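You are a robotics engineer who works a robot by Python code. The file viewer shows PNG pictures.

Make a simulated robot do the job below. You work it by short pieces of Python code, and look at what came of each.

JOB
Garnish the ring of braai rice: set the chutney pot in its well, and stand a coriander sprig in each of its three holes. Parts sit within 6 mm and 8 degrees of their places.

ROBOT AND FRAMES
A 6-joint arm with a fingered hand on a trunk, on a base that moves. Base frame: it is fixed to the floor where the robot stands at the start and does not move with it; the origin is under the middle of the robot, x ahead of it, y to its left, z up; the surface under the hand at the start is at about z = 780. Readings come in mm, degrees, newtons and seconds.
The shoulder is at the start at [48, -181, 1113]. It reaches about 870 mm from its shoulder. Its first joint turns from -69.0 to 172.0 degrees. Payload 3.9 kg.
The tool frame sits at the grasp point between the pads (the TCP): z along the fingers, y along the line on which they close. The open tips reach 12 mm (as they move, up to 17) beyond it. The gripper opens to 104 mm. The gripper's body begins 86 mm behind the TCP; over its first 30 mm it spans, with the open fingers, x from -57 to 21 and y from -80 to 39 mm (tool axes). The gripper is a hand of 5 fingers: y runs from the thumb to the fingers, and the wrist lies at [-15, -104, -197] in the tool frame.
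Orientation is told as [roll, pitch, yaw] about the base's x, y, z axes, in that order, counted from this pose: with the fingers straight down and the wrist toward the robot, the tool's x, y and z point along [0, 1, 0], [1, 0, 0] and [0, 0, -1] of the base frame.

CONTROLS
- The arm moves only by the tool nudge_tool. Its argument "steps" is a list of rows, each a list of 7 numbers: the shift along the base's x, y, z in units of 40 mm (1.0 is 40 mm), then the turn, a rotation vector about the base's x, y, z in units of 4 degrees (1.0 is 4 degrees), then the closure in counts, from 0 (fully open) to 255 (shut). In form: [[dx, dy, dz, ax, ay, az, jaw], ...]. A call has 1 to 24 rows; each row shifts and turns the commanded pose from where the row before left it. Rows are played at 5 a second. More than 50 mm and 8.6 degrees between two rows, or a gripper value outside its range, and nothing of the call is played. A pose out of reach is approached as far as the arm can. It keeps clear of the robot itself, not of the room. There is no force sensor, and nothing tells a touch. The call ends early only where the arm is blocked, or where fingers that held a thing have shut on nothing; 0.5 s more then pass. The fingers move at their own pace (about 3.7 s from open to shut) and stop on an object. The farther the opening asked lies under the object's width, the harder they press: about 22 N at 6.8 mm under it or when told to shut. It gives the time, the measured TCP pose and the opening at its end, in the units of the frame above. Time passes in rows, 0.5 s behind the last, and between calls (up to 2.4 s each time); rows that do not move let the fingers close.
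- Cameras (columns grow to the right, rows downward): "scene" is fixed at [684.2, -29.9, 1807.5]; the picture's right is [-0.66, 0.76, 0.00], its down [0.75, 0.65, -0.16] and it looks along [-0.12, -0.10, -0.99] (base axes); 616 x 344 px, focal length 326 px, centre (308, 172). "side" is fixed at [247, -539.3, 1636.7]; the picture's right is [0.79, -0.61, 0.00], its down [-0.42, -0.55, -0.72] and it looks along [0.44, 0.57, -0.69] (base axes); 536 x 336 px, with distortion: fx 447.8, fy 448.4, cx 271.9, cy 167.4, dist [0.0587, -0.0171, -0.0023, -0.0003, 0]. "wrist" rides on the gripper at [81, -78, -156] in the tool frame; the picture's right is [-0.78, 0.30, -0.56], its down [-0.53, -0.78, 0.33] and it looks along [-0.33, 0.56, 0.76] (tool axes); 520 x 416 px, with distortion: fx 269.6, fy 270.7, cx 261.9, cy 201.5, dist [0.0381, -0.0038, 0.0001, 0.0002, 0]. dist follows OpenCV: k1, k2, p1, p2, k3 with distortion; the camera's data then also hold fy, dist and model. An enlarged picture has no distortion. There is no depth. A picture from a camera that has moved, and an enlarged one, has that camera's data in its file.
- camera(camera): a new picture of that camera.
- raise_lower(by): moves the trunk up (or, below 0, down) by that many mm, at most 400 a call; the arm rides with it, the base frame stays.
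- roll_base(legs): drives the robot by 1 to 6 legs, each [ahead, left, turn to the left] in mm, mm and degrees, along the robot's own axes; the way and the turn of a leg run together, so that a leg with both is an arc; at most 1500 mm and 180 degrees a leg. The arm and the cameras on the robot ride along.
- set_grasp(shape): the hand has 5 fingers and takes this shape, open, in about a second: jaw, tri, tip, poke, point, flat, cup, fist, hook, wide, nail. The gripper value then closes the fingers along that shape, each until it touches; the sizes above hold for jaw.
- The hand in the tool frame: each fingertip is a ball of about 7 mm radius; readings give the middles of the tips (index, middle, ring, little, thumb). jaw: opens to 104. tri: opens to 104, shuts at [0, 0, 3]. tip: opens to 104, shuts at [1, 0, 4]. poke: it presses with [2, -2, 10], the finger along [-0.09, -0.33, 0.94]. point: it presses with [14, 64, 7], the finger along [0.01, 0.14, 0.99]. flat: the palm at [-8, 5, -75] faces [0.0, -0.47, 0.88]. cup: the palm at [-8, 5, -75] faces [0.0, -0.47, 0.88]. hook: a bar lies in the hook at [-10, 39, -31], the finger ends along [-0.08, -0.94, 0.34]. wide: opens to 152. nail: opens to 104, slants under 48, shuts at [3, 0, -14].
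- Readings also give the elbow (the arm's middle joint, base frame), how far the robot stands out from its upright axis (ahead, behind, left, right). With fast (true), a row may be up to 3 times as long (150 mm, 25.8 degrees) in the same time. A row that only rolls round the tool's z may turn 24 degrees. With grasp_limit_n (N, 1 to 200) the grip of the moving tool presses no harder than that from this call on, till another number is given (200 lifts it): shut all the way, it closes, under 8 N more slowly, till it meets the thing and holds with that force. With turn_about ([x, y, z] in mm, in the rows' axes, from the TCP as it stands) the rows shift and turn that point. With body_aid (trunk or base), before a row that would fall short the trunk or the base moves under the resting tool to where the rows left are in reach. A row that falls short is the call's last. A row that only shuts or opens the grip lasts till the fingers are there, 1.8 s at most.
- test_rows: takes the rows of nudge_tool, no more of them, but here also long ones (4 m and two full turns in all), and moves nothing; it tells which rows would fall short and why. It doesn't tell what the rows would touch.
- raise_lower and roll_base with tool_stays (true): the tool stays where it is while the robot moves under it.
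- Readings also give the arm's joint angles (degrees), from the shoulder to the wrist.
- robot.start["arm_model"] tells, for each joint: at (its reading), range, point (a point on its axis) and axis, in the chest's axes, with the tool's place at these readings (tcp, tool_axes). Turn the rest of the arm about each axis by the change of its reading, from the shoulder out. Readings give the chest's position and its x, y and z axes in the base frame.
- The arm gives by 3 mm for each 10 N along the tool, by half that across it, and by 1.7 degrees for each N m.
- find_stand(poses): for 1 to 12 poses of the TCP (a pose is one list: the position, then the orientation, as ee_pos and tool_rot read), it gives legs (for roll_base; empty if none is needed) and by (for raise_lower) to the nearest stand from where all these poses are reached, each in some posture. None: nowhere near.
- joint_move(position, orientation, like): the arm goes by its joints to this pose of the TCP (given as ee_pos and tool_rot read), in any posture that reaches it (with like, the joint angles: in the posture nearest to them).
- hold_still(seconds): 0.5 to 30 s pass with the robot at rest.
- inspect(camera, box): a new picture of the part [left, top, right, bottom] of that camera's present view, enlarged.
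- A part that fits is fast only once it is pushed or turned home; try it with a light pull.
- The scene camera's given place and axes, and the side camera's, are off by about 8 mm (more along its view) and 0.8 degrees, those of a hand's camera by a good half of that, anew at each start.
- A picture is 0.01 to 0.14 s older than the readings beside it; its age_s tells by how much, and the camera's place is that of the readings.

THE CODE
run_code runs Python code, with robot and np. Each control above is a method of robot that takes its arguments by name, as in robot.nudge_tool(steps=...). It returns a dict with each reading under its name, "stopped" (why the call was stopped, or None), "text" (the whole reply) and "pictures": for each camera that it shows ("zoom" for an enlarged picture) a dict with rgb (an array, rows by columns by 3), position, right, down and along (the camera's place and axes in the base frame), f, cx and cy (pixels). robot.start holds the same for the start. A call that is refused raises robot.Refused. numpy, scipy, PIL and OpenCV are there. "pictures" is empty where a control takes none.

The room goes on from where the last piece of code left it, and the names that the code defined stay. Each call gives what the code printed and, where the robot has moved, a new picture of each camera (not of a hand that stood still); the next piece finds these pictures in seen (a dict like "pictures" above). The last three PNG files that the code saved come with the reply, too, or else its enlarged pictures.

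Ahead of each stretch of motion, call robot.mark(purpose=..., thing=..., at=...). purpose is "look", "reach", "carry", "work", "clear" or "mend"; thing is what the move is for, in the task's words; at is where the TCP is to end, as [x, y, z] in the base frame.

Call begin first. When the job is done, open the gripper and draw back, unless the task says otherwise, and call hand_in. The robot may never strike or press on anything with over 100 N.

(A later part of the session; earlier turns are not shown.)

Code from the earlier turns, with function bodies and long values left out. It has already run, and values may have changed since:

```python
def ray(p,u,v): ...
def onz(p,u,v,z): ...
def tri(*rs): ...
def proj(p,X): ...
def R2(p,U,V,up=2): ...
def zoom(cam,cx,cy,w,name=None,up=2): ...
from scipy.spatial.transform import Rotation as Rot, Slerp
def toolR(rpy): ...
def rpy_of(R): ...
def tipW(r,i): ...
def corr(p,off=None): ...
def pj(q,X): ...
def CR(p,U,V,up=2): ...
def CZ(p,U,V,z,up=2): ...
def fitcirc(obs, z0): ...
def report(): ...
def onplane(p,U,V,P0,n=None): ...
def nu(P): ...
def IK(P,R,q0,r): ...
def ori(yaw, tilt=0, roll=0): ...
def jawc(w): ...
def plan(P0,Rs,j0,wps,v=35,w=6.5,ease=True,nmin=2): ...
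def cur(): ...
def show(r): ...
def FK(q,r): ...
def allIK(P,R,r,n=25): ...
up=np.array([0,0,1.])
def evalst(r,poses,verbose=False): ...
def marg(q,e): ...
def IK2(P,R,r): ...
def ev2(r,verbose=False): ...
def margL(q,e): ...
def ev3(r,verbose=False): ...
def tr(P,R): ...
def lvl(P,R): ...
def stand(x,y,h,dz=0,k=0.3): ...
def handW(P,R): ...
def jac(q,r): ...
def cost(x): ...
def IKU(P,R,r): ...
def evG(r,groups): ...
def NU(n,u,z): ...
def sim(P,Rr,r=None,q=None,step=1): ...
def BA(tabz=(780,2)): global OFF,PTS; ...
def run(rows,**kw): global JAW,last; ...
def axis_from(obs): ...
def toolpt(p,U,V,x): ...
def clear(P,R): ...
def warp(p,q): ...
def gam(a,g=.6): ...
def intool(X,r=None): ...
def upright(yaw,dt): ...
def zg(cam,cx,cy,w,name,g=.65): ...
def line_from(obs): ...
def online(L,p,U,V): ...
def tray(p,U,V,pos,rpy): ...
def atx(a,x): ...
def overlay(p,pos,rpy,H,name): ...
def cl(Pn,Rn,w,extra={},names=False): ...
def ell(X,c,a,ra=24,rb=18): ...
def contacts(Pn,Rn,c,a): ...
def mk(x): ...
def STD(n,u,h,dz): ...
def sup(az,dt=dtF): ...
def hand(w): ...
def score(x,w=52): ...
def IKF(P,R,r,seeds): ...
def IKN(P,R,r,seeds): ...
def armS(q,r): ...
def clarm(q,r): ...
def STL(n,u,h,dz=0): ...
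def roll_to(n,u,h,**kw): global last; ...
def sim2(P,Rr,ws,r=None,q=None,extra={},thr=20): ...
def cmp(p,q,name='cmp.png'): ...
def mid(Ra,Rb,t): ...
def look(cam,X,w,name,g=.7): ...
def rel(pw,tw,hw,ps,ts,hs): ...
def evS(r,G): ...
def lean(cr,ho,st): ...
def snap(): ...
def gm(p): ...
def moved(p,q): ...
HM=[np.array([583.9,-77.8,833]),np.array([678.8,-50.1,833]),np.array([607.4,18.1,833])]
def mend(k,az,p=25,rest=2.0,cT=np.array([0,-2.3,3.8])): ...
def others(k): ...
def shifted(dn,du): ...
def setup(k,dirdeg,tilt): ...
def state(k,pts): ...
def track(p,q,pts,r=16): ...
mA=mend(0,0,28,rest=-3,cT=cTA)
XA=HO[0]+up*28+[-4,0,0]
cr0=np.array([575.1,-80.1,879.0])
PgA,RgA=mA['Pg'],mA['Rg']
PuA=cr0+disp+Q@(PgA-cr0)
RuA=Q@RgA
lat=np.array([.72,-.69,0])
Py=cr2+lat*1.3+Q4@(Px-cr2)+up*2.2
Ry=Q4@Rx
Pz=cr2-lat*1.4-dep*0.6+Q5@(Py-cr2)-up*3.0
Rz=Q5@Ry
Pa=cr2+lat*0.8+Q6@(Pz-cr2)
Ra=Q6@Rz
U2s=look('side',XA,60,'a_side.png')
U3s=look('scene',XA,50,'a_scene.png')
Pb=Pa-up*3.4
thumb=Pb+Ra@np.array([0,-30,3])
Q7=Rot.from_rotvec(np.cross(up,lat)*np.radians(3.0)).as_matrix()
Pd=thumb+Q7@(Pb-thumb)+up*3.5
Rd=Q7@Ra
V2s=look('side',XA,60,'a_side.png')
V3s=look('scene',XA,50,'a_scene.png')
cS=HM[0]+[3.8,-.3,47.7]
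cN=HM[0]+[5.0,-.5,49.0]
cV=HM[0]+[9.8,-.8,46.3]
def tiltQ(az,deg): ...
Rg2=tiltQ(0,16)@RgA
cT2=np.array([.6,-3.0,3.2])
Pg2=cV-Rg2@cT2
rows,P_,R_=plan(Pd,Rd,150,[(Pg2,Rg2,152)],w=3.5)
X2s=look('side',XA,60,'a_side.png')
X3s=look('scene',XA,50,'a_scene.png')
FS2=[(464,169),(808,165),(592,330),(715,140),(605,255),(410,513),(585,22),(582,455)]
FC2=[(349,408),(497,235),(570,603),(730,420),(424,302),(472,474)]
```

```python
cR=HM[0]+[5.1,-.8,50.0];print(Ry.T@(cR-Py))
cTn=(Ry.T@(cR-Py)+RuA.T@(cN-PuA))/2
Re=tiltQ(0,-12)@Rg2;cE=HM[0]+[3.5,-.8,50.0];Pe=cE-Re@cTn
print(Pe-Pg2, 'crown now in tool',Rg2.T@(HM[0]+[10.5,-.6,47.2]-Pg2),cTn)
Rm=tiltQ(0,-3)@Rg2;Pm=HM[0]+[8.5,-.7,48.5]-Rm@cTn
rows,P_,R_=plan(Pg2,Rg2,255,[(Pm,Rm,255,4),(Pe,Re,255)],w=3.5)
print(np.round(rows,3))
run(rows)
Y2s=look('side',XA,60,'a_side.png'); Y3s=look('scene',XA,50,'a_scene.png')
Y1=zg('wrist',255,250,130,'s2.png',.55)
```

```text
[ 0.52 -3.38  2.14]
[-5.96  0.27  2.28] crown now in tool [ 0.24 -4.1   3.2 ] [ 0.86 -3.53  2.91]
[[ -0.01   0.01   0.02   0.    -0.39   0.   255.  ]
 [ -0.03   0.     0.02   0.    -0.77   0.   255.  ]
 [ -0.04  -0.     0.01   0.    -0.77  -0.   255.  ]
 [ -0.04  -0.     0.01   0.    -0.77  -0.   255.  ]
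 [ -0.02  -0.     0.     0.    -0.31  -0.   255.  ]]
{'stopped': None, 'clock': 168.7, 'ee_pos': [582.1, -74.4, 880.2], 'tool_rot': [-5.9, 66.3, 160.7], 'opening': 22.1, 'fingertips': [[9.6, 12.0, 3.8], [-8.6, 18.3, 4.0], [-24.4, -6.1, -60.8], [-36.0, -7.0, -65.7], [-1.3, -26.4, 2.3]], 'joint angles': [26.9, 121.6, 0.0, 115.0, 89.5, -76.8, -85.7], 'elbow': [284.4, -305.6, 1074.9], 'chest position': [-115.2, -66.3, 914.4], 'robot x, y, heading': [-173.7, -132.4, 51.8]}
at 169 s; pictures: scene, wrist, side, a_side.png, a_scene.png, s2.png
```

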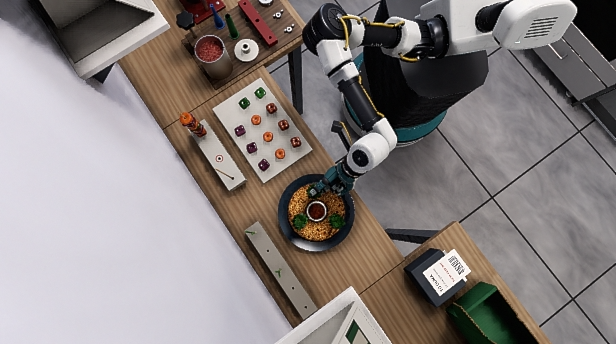

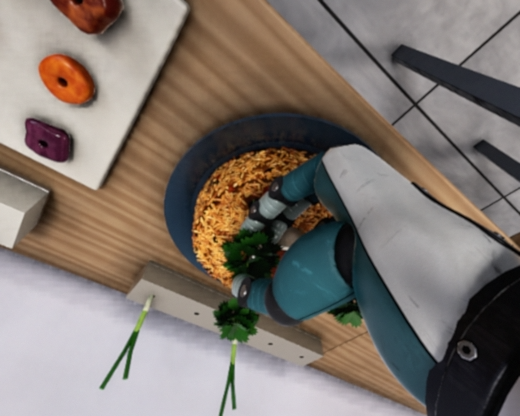

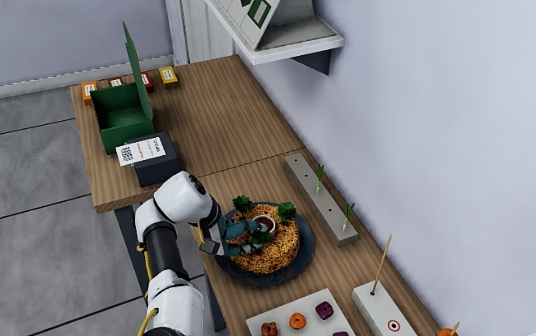

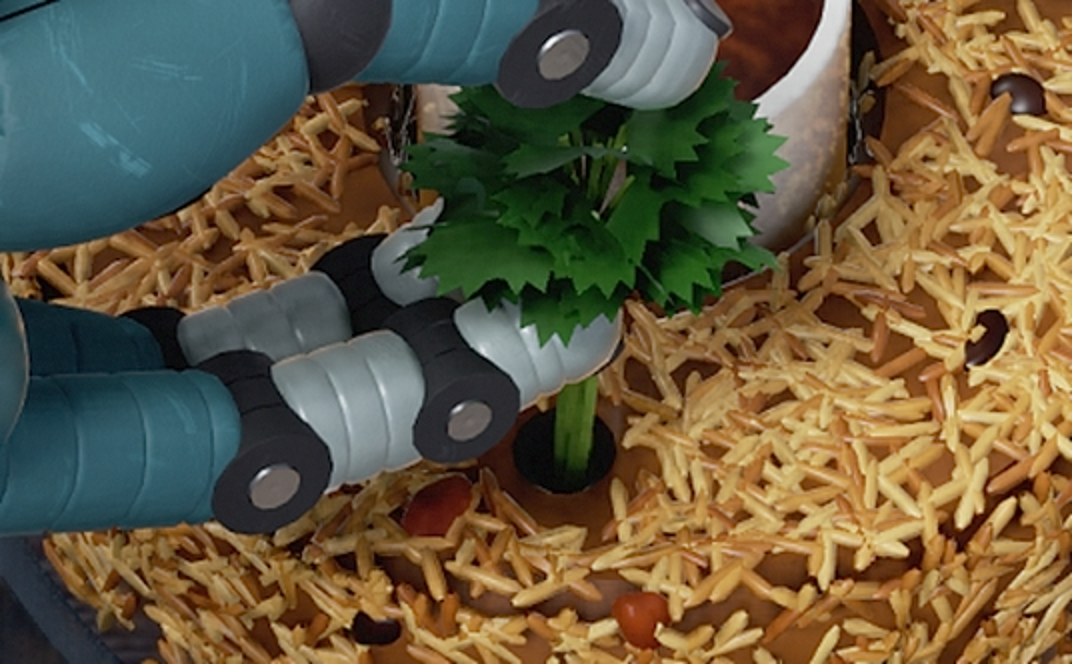

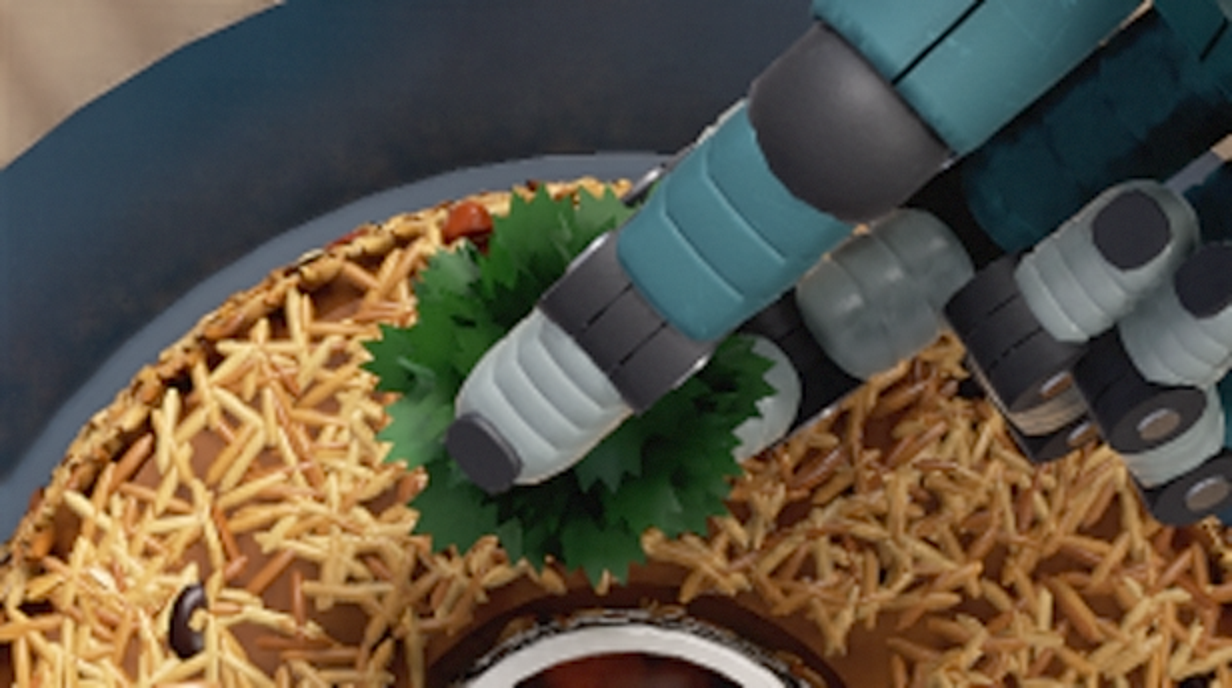

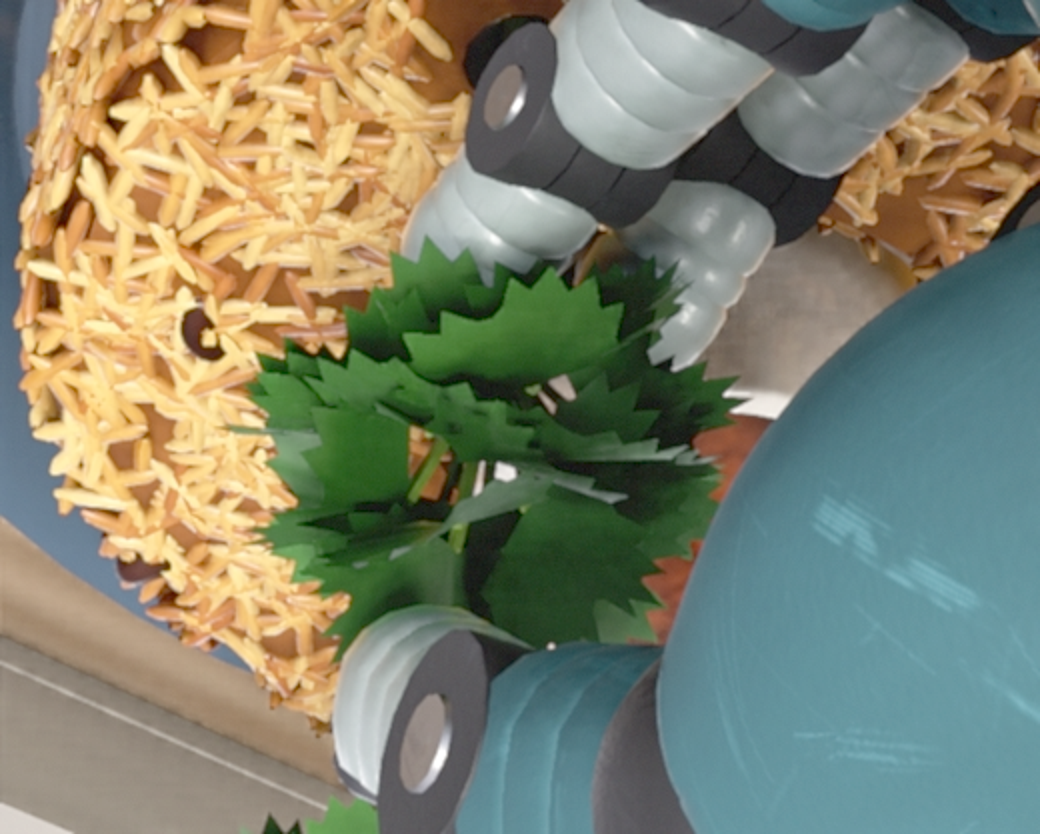

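```python
Rf=tiltQ(-15,-1.5)@Re;Pf=cE+[-.7,0,-8.3]-Rf@cTn
rows,P_,R_=plan(Pe,Re,255,[(Pf+up*3.5,Rf,255,2.5),(Pf,Rf,255,2)],w=3.5)
print(np.round(rows,3))
run(rows)
Z2s=look('side',XA,60,'a_side.png'); Z3s=look('scene',XA,50,'a_scene.png')
FS2=[(424,165),(772,160),(555,332),(665,140),(565,255),(469,420),(563,55),(573,460)]
FC2=[(378,365),(542,195),(603,572),(764,385),(455,258),(482,452)]
print(track(Y2s,Z2s,FS2),track(Y3s,Z3s,FC2))
z1=look('side',HM[0]+up*6,20,'s1.png',.55)
```

```text
[[ -0.01  -0.    -0.03  -0.02  -0.09   0.   255.  ]
 [ -0.01  -0.    -0.06  -0.05  -0.17  -0.   255.  ]
 [ -0.    -0.    -0.05  -0.03  -0.1    0.   255.  ]
 [  0.     0.    -0.05   0.     0.     0.   255.  ]
 [  0.     0.    -0.02   0.     0.     0.   255.  ]]
{'stopped': None, 'clock': 170.2, 'ee_pos': [582.6, -74.8, 873.9], 'tool_rot': [-6.9, 68.1, 159.9], 'opening': 22.9, 'fingertips': [[9.1, 11.0, 3.8], [-8.4, 16.1, 2.6], [-24.4, -6.1, -60.8], [-36.2, -5.7, -67.1], [0.0, -26.8, 2.9]], 'joint angles': [27.6, 118.2, 0.0, 117.2, 84.4, -78.9, -83.4], 'elbow': [286.8, -311.8, 1060.3], 'chest position': [-115.6, -65.7, 914.8], 'robot x, y, heading': [-173.7, -132.4, 51.8]}
[(43, -37, 0.49), (-5, 36, 0.84), (-8, 35, 0.97), (-6, 38, 0.84), (-9, 37, 0.8), (0, 36, 0.98), (-11, 45, 0.98), (1, 2, 0.91)] [(3, -11, 0.93), (8, -2, 0.82), (0, -2, 0.85), (0, -3, 0.97), (6, -5, 0.67), (-4, -23, 0.99)]
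at 170 s; pictures: scene, wrist, side, a_side.png, a_scene.png, s1.png
```

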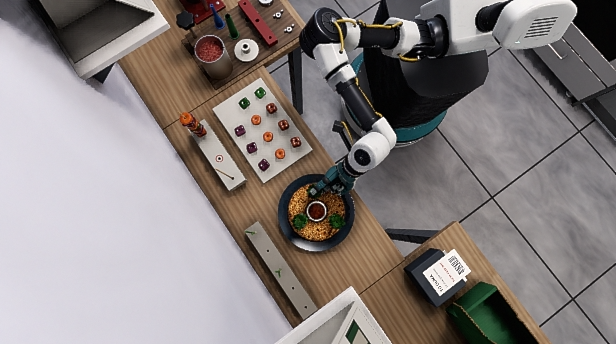

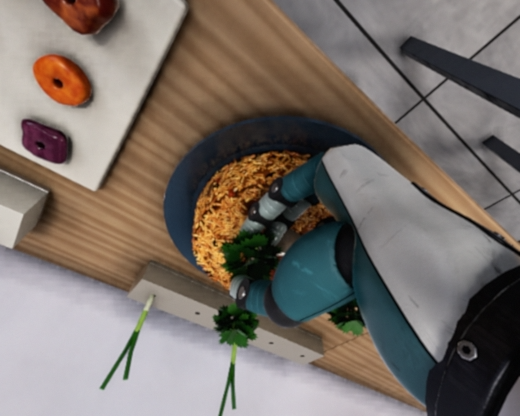

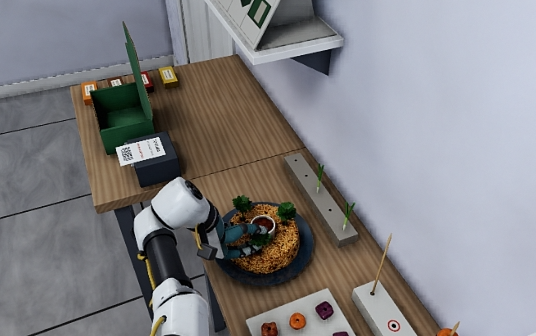

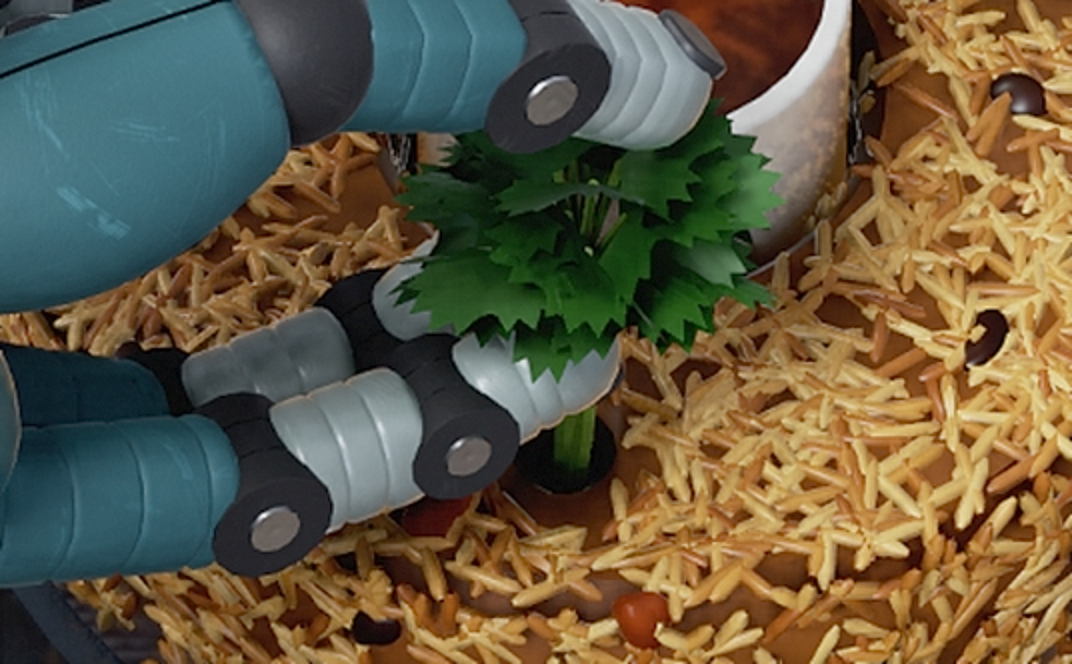

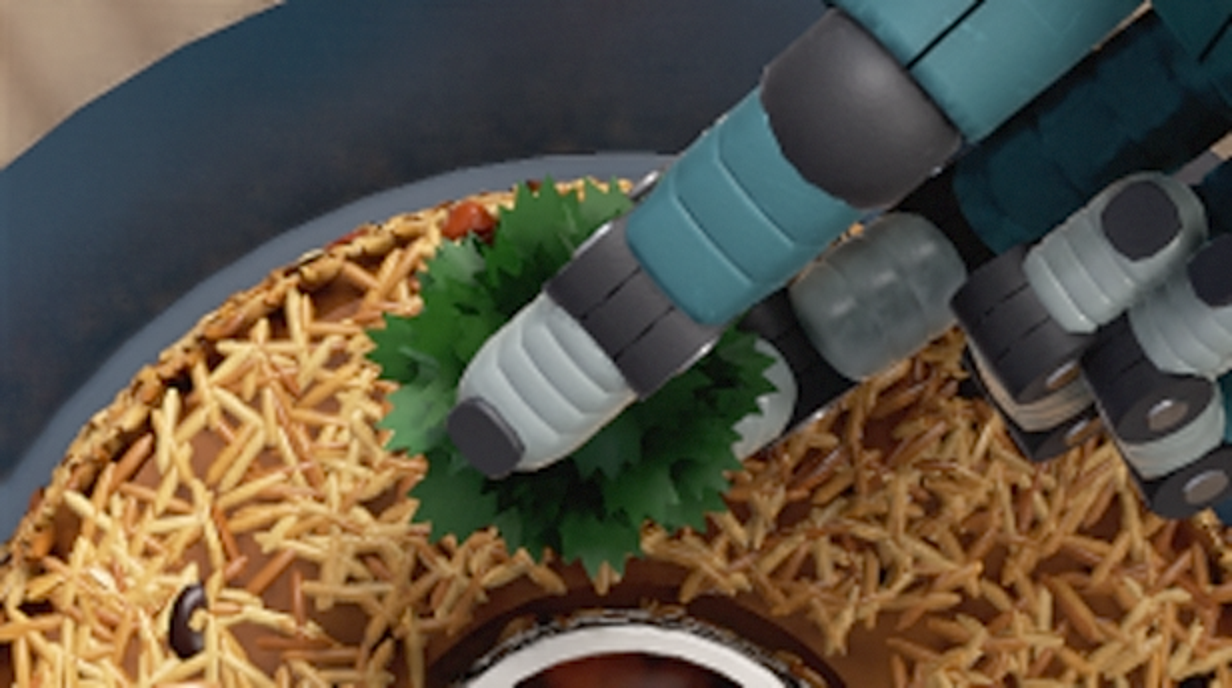

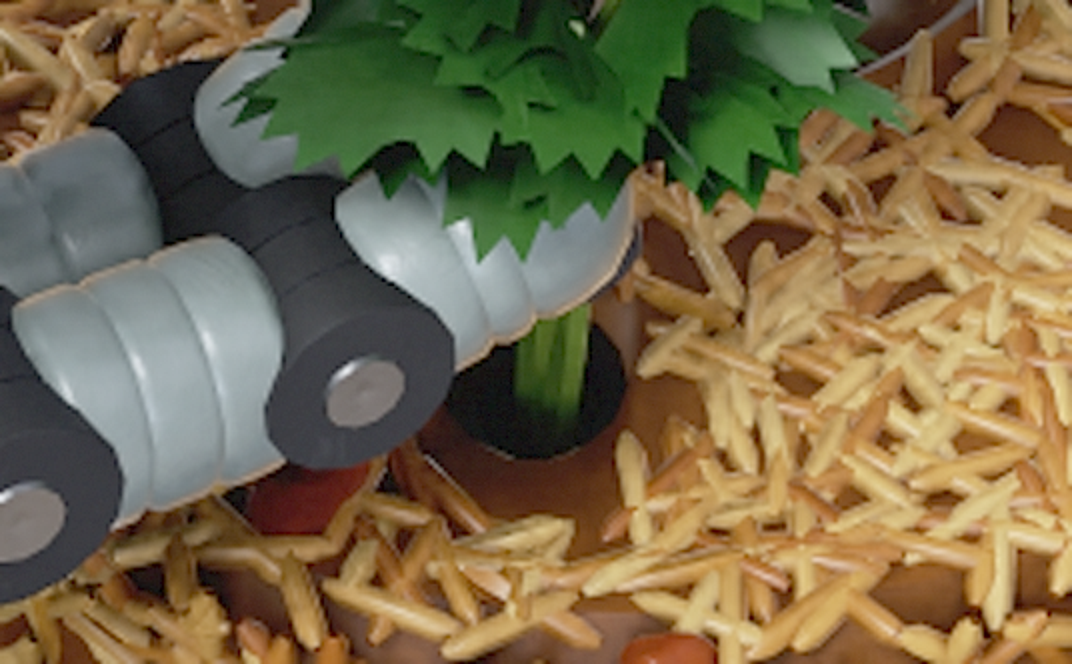

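```python
run([[-.5/40,0,-1.3/40,0,0,0,255]])
Z2b=look('side',XA,60,'a_side.png'); Z3b=look('scene',XA,50,'a_scene.png')
FS2=[(417,200),(767,196),(547,367),(659,178),(556,292),(469,456),(552,100),(574,462)]
FC2=[(381,354),(550,193),(603,570),(764,382),(461,253),(485,438)]
t=track(Z2s,Z2b,FS2);print(t,track(Z3s,Z3b,FC2))
```

```text
{'stopped': None, 'clock': 170.7, 'ee_pos': [581.2, -74.0, 874.0], 'tool_rot': [-6.9, 68.2, 159.8], 'opening': 22.7, 'fingertips': [[9.1, 11.0, 3.8], [-8.4, 16.1, 2.6], [-25.5, -4.9, -62.0], [-35.8, -6.4, -68.6], [-0.3, -28.1, 3.3]], 'joint angles': [27.5, 118.0, 0.0, 117.3, 84.1, -79.0, -83.3], 'elbow': [289.6, -309.7, 1055.7], 'chest position': [-115.9, -65.8, 914.9], 'robot x, y, heading': [-173.7, -132.4, 51.8]}
[(1, 0, 0.89), (1, 4, 0.93), (-1, 1, 0.99), (1, 1, 0.84), (0, 1, 0.91), (1, 2, 0.98), (0, 5, 0.99), (0, -1, 0.96)] [(0, -2, 0.94), (0, 0, 0.98), (-1, 0, 0.93), (-1, 2, 0.98), (0, -1, 0.95), (-8, -8, 0.98)]
at 171 s; pictures: scene, wrist, side, a_side.png, a_scene.png
```

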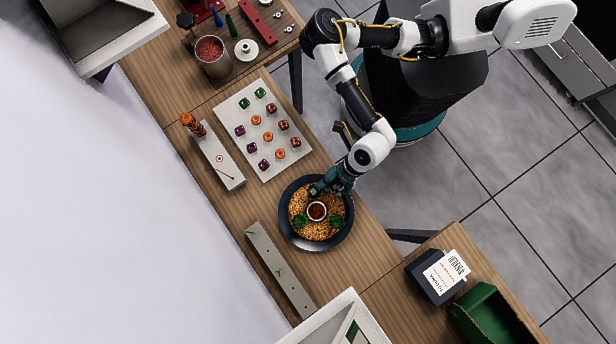

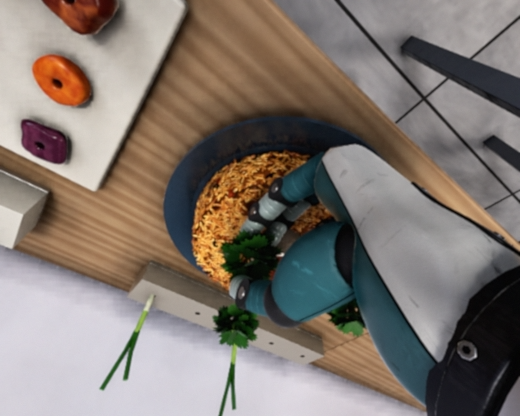

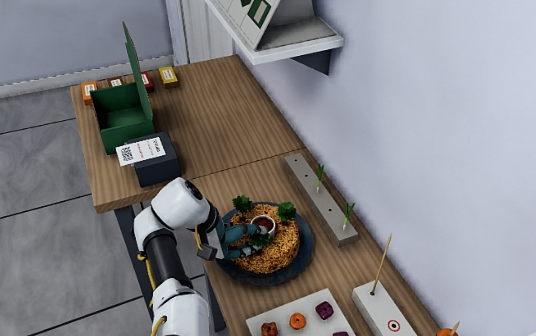

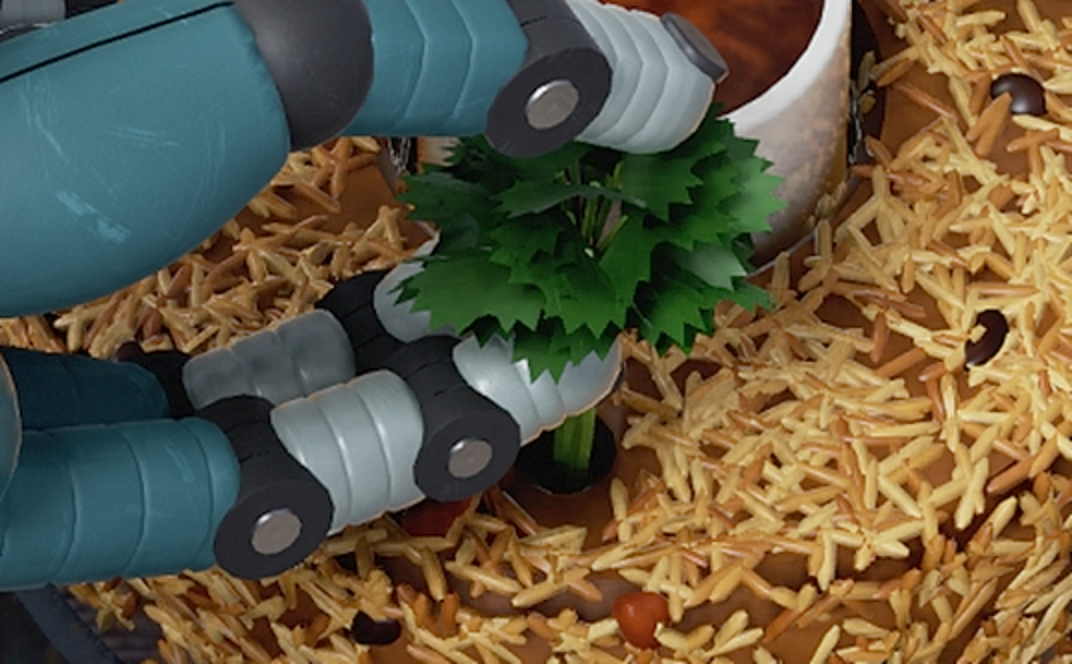

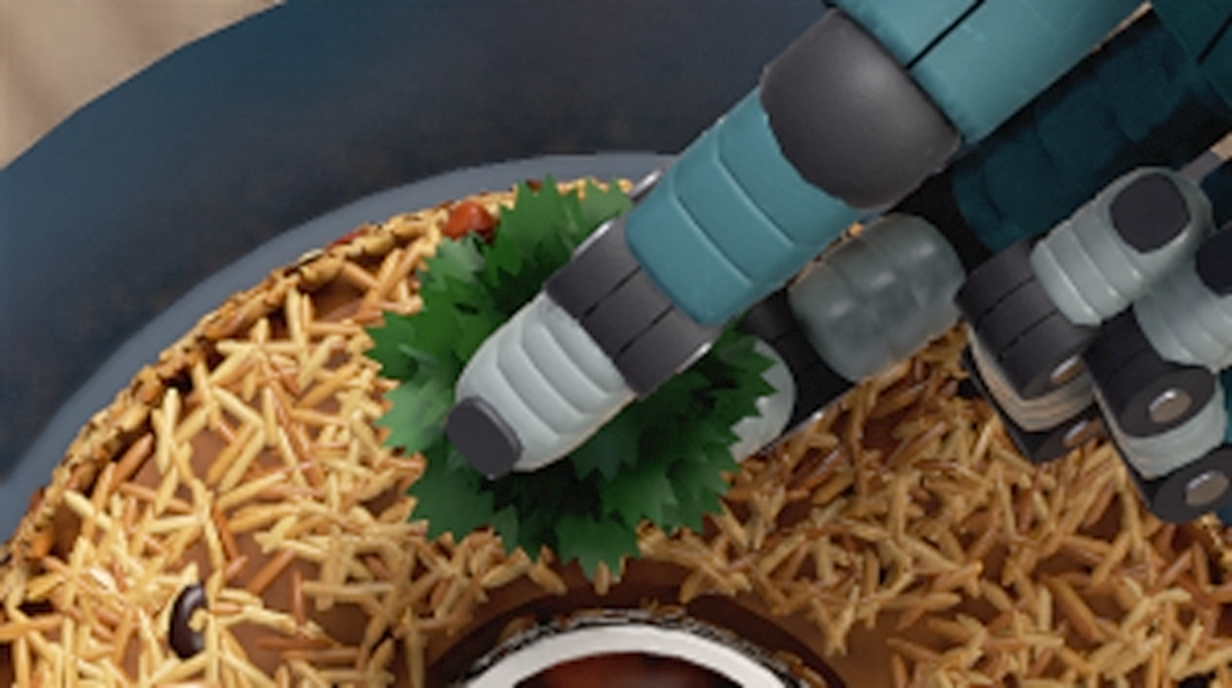

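```python
Pc,Rc=cur()
sim2([Pc,Pc,Pc+up*4,Pc+up*6],[Rc]*4,[23,31,42,42])
robot.mark(purpose="clear",thing="coriander sprig in the near hole",at=[float(x) for x in Pc+up*60-mA['h']*110])
run([[0,0,0,0,0,0,180]])
U2s=look('side',XA,60,'a_side.png'); U3s=look('scene',XA,50,'a_scene.png')
print(track(Z2b,U2s,FS2),track(Z3b,U3s,FC2))
z2=zg('wrist',255,250,130,'s2.png',.55)
```

```text
[582.  68. 874.] [ 27 117 117  84 -79 -84] 0.0 0.41 {'ring': (0.6, 'mid2'), 'pot': (13.8, 'mid0')}
[582.  68. 874.] [ 27 117 117  84 -79 -84] 0.0 0.41 {'ring': (-1.5, 'mid2'), 'pot': (14.7, 'mid0')}
[582.  68. 878.] [ 28 118 117  84 -79 -84] 0.0 0.42 {'ring': (-0.2, 'mid1h'), 'pot': (16.0, 'mid0')}
[582.  68. 880.] [ 28 118 116  85 -79 -84] 0.0 0.42 {'ring': (1.8, 'mid1h'), 'pot': (16.0, 'mid0')}
{'stopped': None, 'clock': 171.9, 'ee_pos': [582.1, -74.6, 870.6], 'tool_rot': [-6.8, 67.8, 160.1], 'opening': 33.3, 'fingertips': [[8.6, 15.0, 3.9], [-9.2, 19.0, 3.5], [-25.5, -4.9, -62.0], [-35.8, -6.4, -68.6], [0.2, -32.4, 3.3]], 'joint angles': [27.5, 117.8, 0.0, 117.4, 84.1, -79.0, -83.3], 'elbow': [286.8, -313.4, 1055.9], 'chest position': [-115.3, -65.6, 914.7], 'robot x, y, heading': [-173.7, -132.4, 51.8]}
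[(3, -11, 0.65), (4, -5, 0.92), (0, -10, 0.98), (14, -13, 0.78), (2, -11, 0.9), (-16, 35, 0.95), (7, -18, 0.98), (-2, 1, 0.93)] [(-2, 1, 0.96), (0, 1, 0.87), (-1, 2, 0.77), (-2, 8, 0.97), (0, 2, 0.82), (-12, 0, 0.99)]
at 172 s; pictures: scene, wrist, side, a_side.png, a_scene.png, s2.png
```

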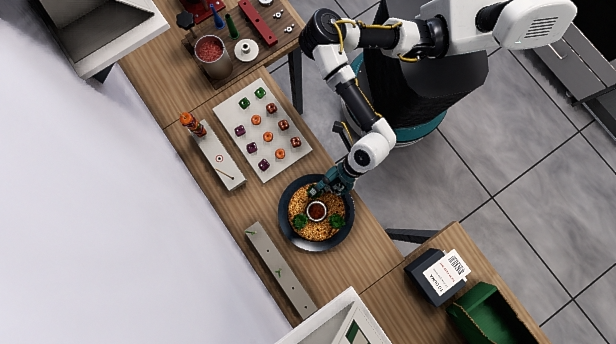

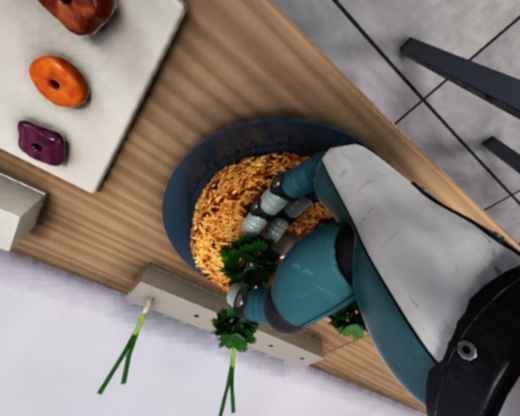

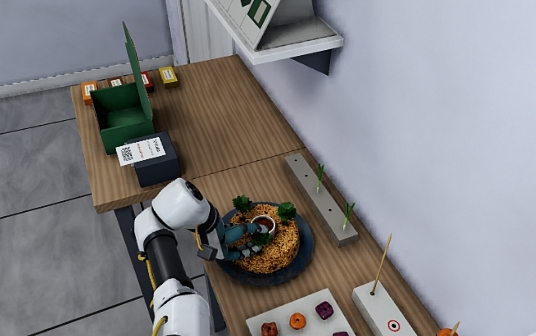

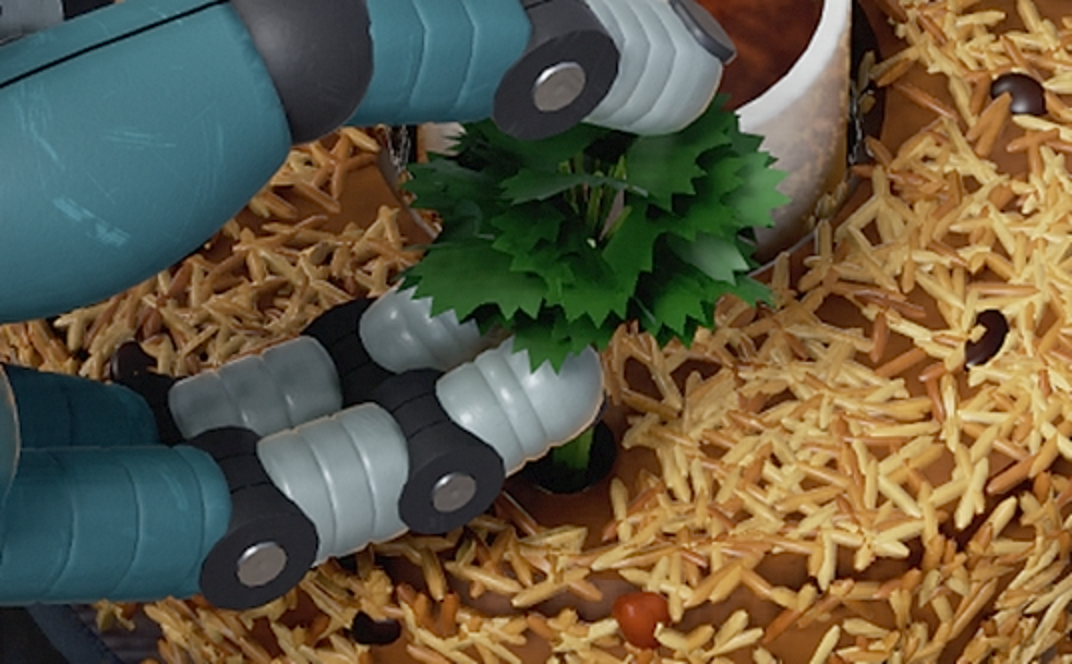

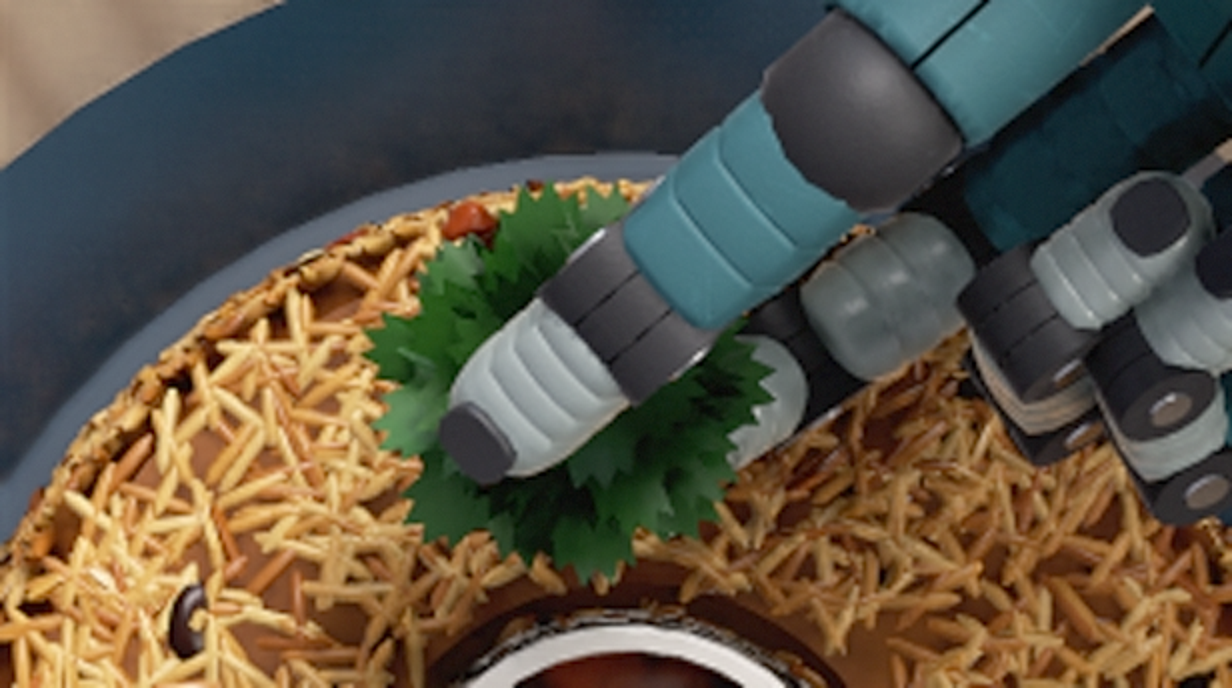

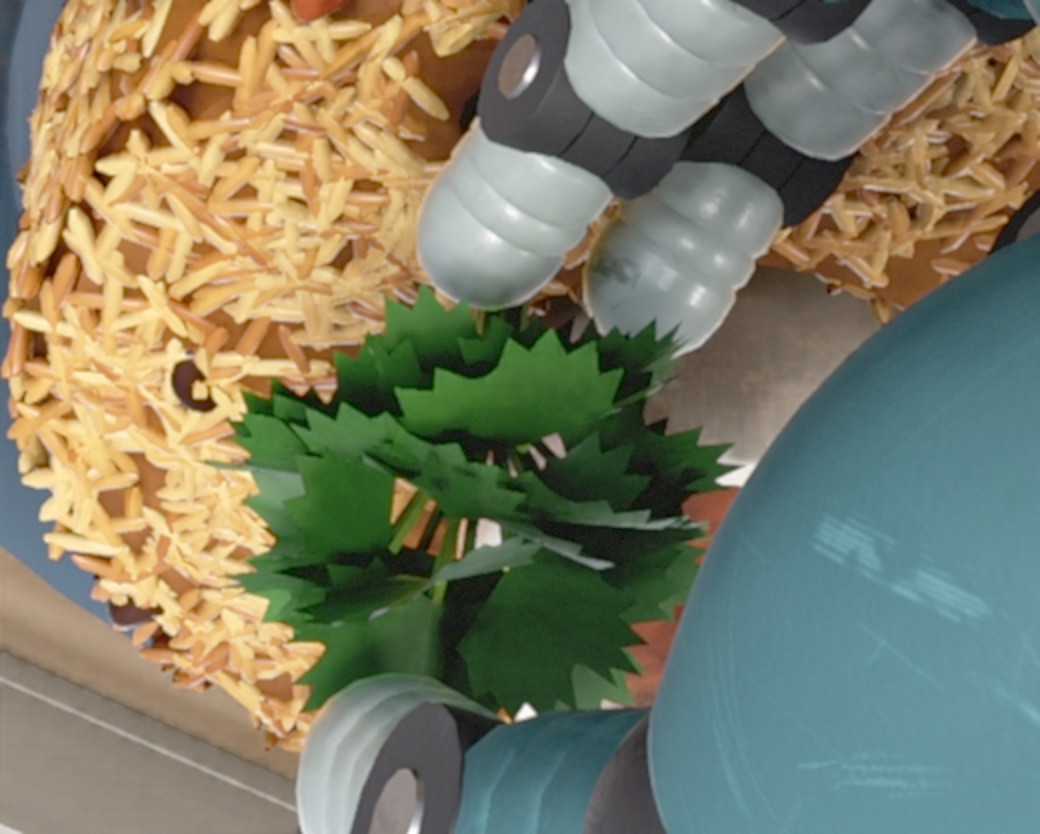

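```python
rows=[[.2*d/40,0,d/40,0,0,0,j] for d,j in ((1.8,171),(2,162),(2,153),(1.2,148))]
run(rows)
V2s=look('side',XA,60,'a_side.png'); V3s=look('scene',XA,50,'a_scene.png')
FS2=[(421,189),(772,195),(546,358),(674,166),(558,282),(454,493),(559,87),(573,462)]
FC2=[(379,353),(550,196),(600,574),(761,392),(461,254),(478,443)]
print(track(U2s,V2s,FS2),track(U3s,V3s,FC2))
z2=zg('wrist',255,250,130,'s2.png',.55)
```

```text
{'stopped': None, 'clock': 173.0, 'ee_pos': [583.2, -74.8, 876.2], 'tool_rot': [-6.9, 67.9, 159.9], 'opening': 42.5, 'fingertips': [[8.9, 28.4, 3.9], [-8.9, 29.5, 3.9], [-24.6, -6.8, -55.1], [-36.2, -8.2, -62.3], [0.5, -30.6, 2.7]], 'joint angles': [27.7, 119.1, 0.0, 116.6, 85.5, -78.4, -84.0], 'elbow': [285.8, -309.1, 1061.5], 'chest position': [-115.2, -65.6, 914.7], 'robot x, y, heading': [-173.7, -132.4, 51.8]}
[(20, -6, 0.7), (17, -16, 0.64), (-38, 41, 0.85), (-23, 45, 0.45), (19, 0, 0.87), (-32, 32, 0.92), (8, -26, 0.99), (5, 2, 0.67)] [(-16, 0, 0.9), (-14, 6, 0.67), (0, -2, 0.74), (-18, 5, 0.97), (-17, 4, 0.54), (-8, -3, 0.99)]
at 173 s; pictures: scene, wrist, side, a_side.png, a_scene.png, s2.png
```

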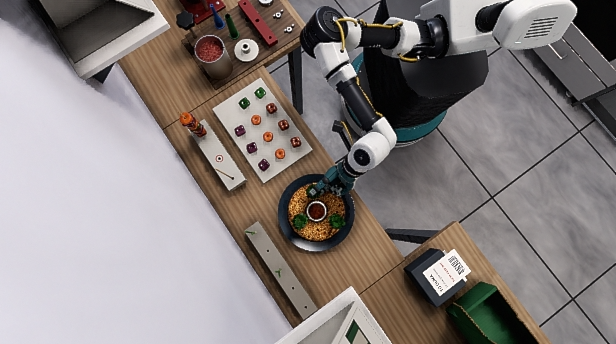

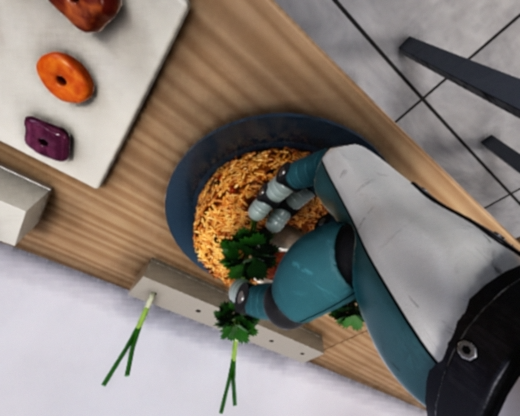

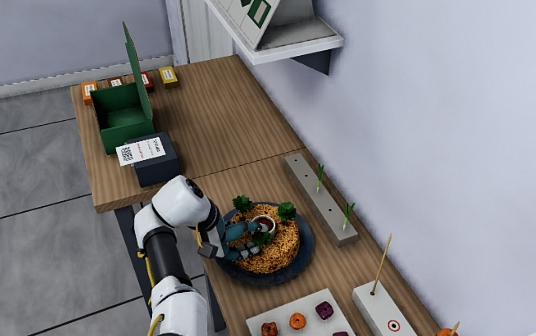

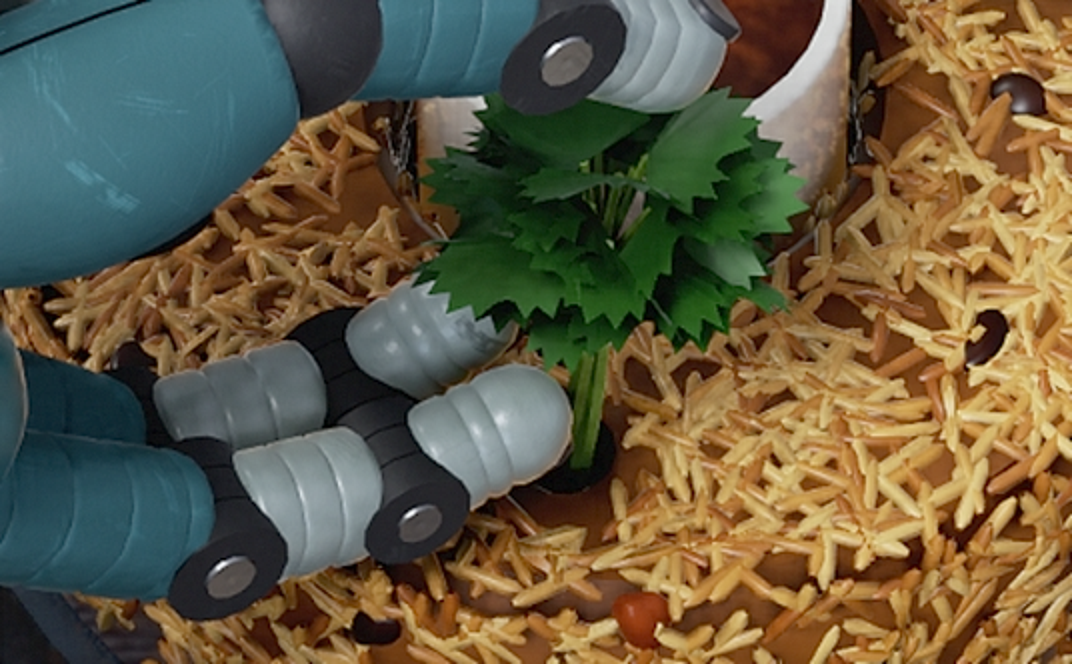

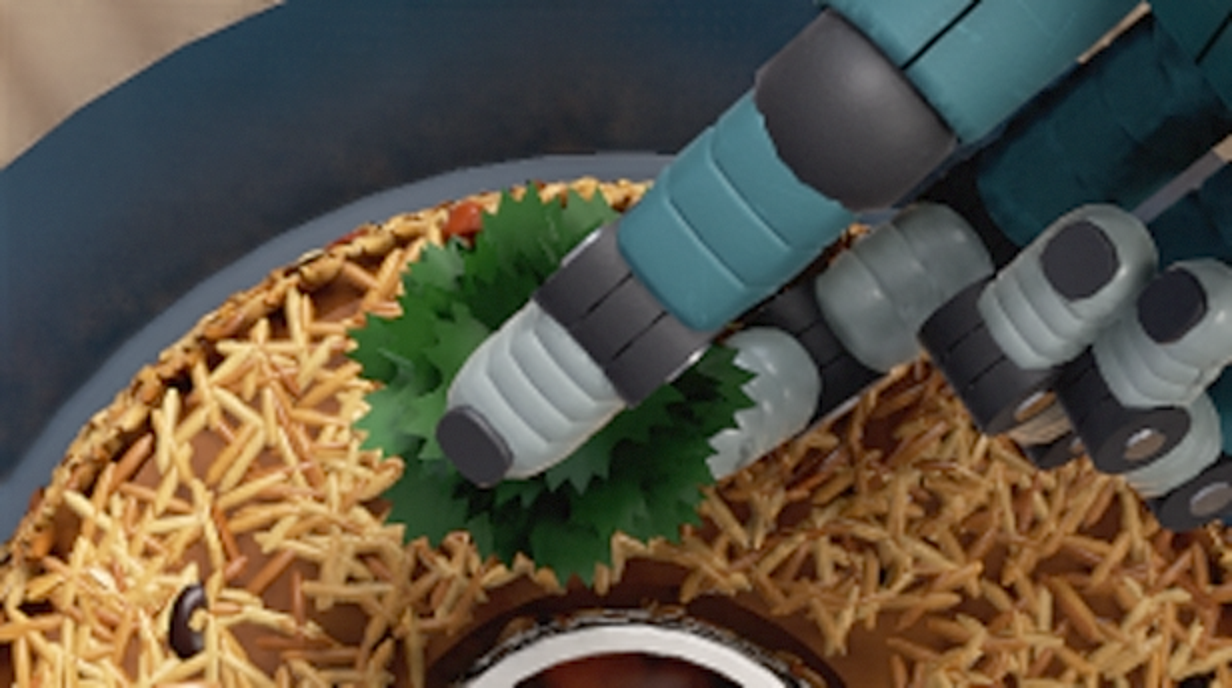

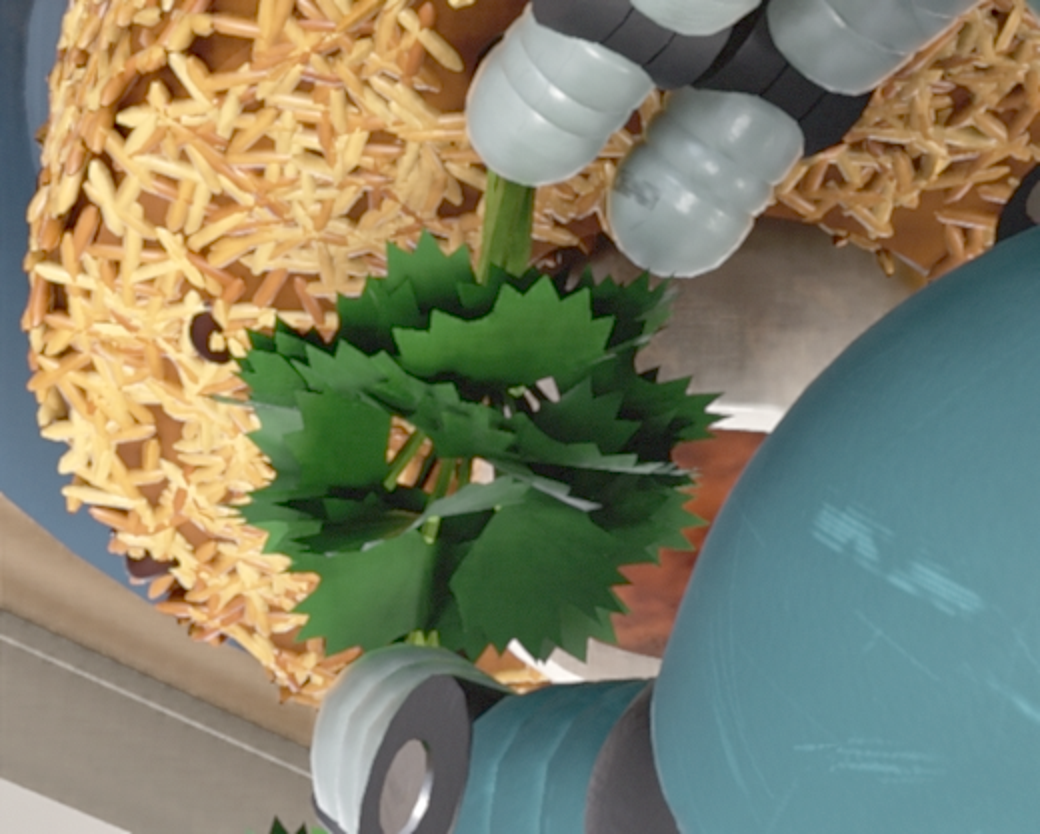

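```python
Pc,Rc=cur();h=mA['h']
wps=[(Pc+up*3.5-h*3,Rc,137,3),(Pc+up*5-h*18,Rc,136,9),(Pc+up*8-h*45,Rc,130,16),(Pc+up*28-h*85,tiltQ(0,-2)@Rc,70,24),(Pc+up*55-h*120,tiltQ(0,-5)@Rc,0,24)]
rowsW,P_,R_=plan(Pc,Rc,148,wps)
ws=[43]+[104*(1-r[6]/255) for r in rowsW]
sim2(P_,R_,ws,extra=others(0))
print([r[6] for r in rowsW])
print(robot.test_rows(steps=rowsW)['text'][:400])
```

```text
[584.  67. 876.] [ 28 117 116  84 -79 -84] 0.0 0.42 {'ring': (-2.1, 'mid1h'), 'pot': (14.9, 'mid0')}
[584.  67. 878.] [ 28 118 116  85 -79 -84] 0.0 0.42 {'ring': (-1.1, 'mid1h'), 'pot': (15.3, 'mid0')}
[581.  67. 880.] [ 28 118 117  85 -79 -84] 0.0 0.42 {'ring': (-0.1, 'mid1'), 'pot': (17.4, 'mid0')}
[575.  67. 881.] [ 29 118 118  85 -80 -83] 0.0 0.41 {'ring': (0.4, 'mid1')}
[564.  67. 881.] [ 30 119 120  86 -80 -82] 0.0 0.39 {'ring': (1.3, 'mid1')}
[549.  67. 883.] [ 31 119 122  86 -81 -80] 0.0 0.37 {'ring': (4.6, 'mid1')}
[531.  67. 887.] [ 32 121 126  88 -81 -77] 0.0 0.35 {'ring': (14.0, 'mid0')}
[509.  67. 898.] [ 33 125 129  90 -79 -74] 0.0 0.35 {}
[489.  67. 911.] [ 35 131 132  93 -77 -72] 0.0 0.34 {}
[471.  67. 925.] [ 36 137 134  97 -73 -70] 0.0 0.34 {}
[464.  67. 931.] [ 36 140 135  98 -71 -70] 0.0 0.34 {}
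[145.0, 138.0, 136.0, 135.0, 132.0, 117.0, 85.0, 52.0, 15.0, 0.0]
every row is in reach
fingertips at the last pose, as now bent (base frame): [[460.0, -52.0, 904.0], [465.0, -35.0, 905.0], [423.0, -12.0, 957.0], [419.0, 0.0, 961.0], [478.0, -51.0, 961.0]]
at 173 s; pictures: scene, wrist, side
```

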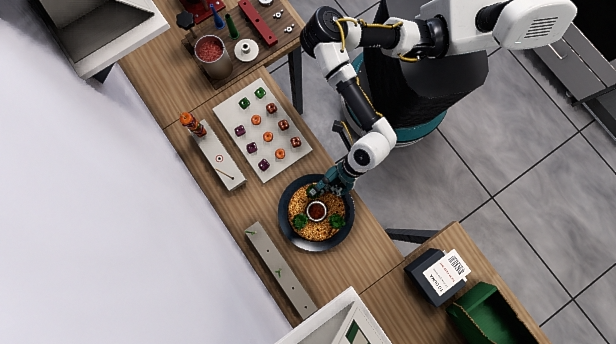

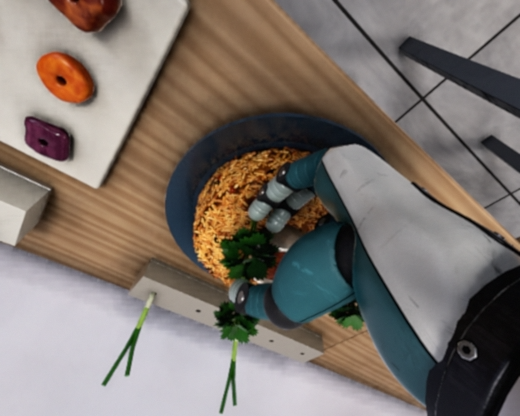

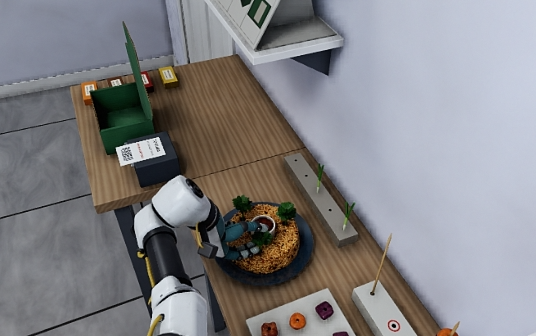

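```python
last=robot.hold_still(seconds=2)
V2b=look('side',XA,60,'a_side.png'); V3b=look('scene',XA,50,'a_scene.png')
FS2=[(441,183),(790,195),(562,356),(690,160),(577,282),(420,523),(567,61),(580,458)]
FC2=[(363,353),(536,200),(582,577),(743,397),(444,258),(472,443)]
print(track(V2s,V2b,FS2),track(V3s,V3b,FC2),moved(V2s,V2b),moved(V3s,V3b))
```

```text
[(0, 0, 0.99), (0, 0, 0.99), (0, 0, 0.99), (3, 1, 0.94), (0, 0, 0.98), (3, -2, 0.98), (2, -2, 1.0), (0, 2, 0.95)] [(0, 0, 1.0), (0, 0, 1.0), (0, 0, 1.0), (0, 0, 0.99), (0, 0, 1.0), (-4, -1, 0.98)] ([0.01, -0.03], -0.0, 0.997) ([-0.07, -0.05], -0.0, 0.997)
at 175 s; pictures: scene, wrist, side, a_side.png, a_scene.png
```

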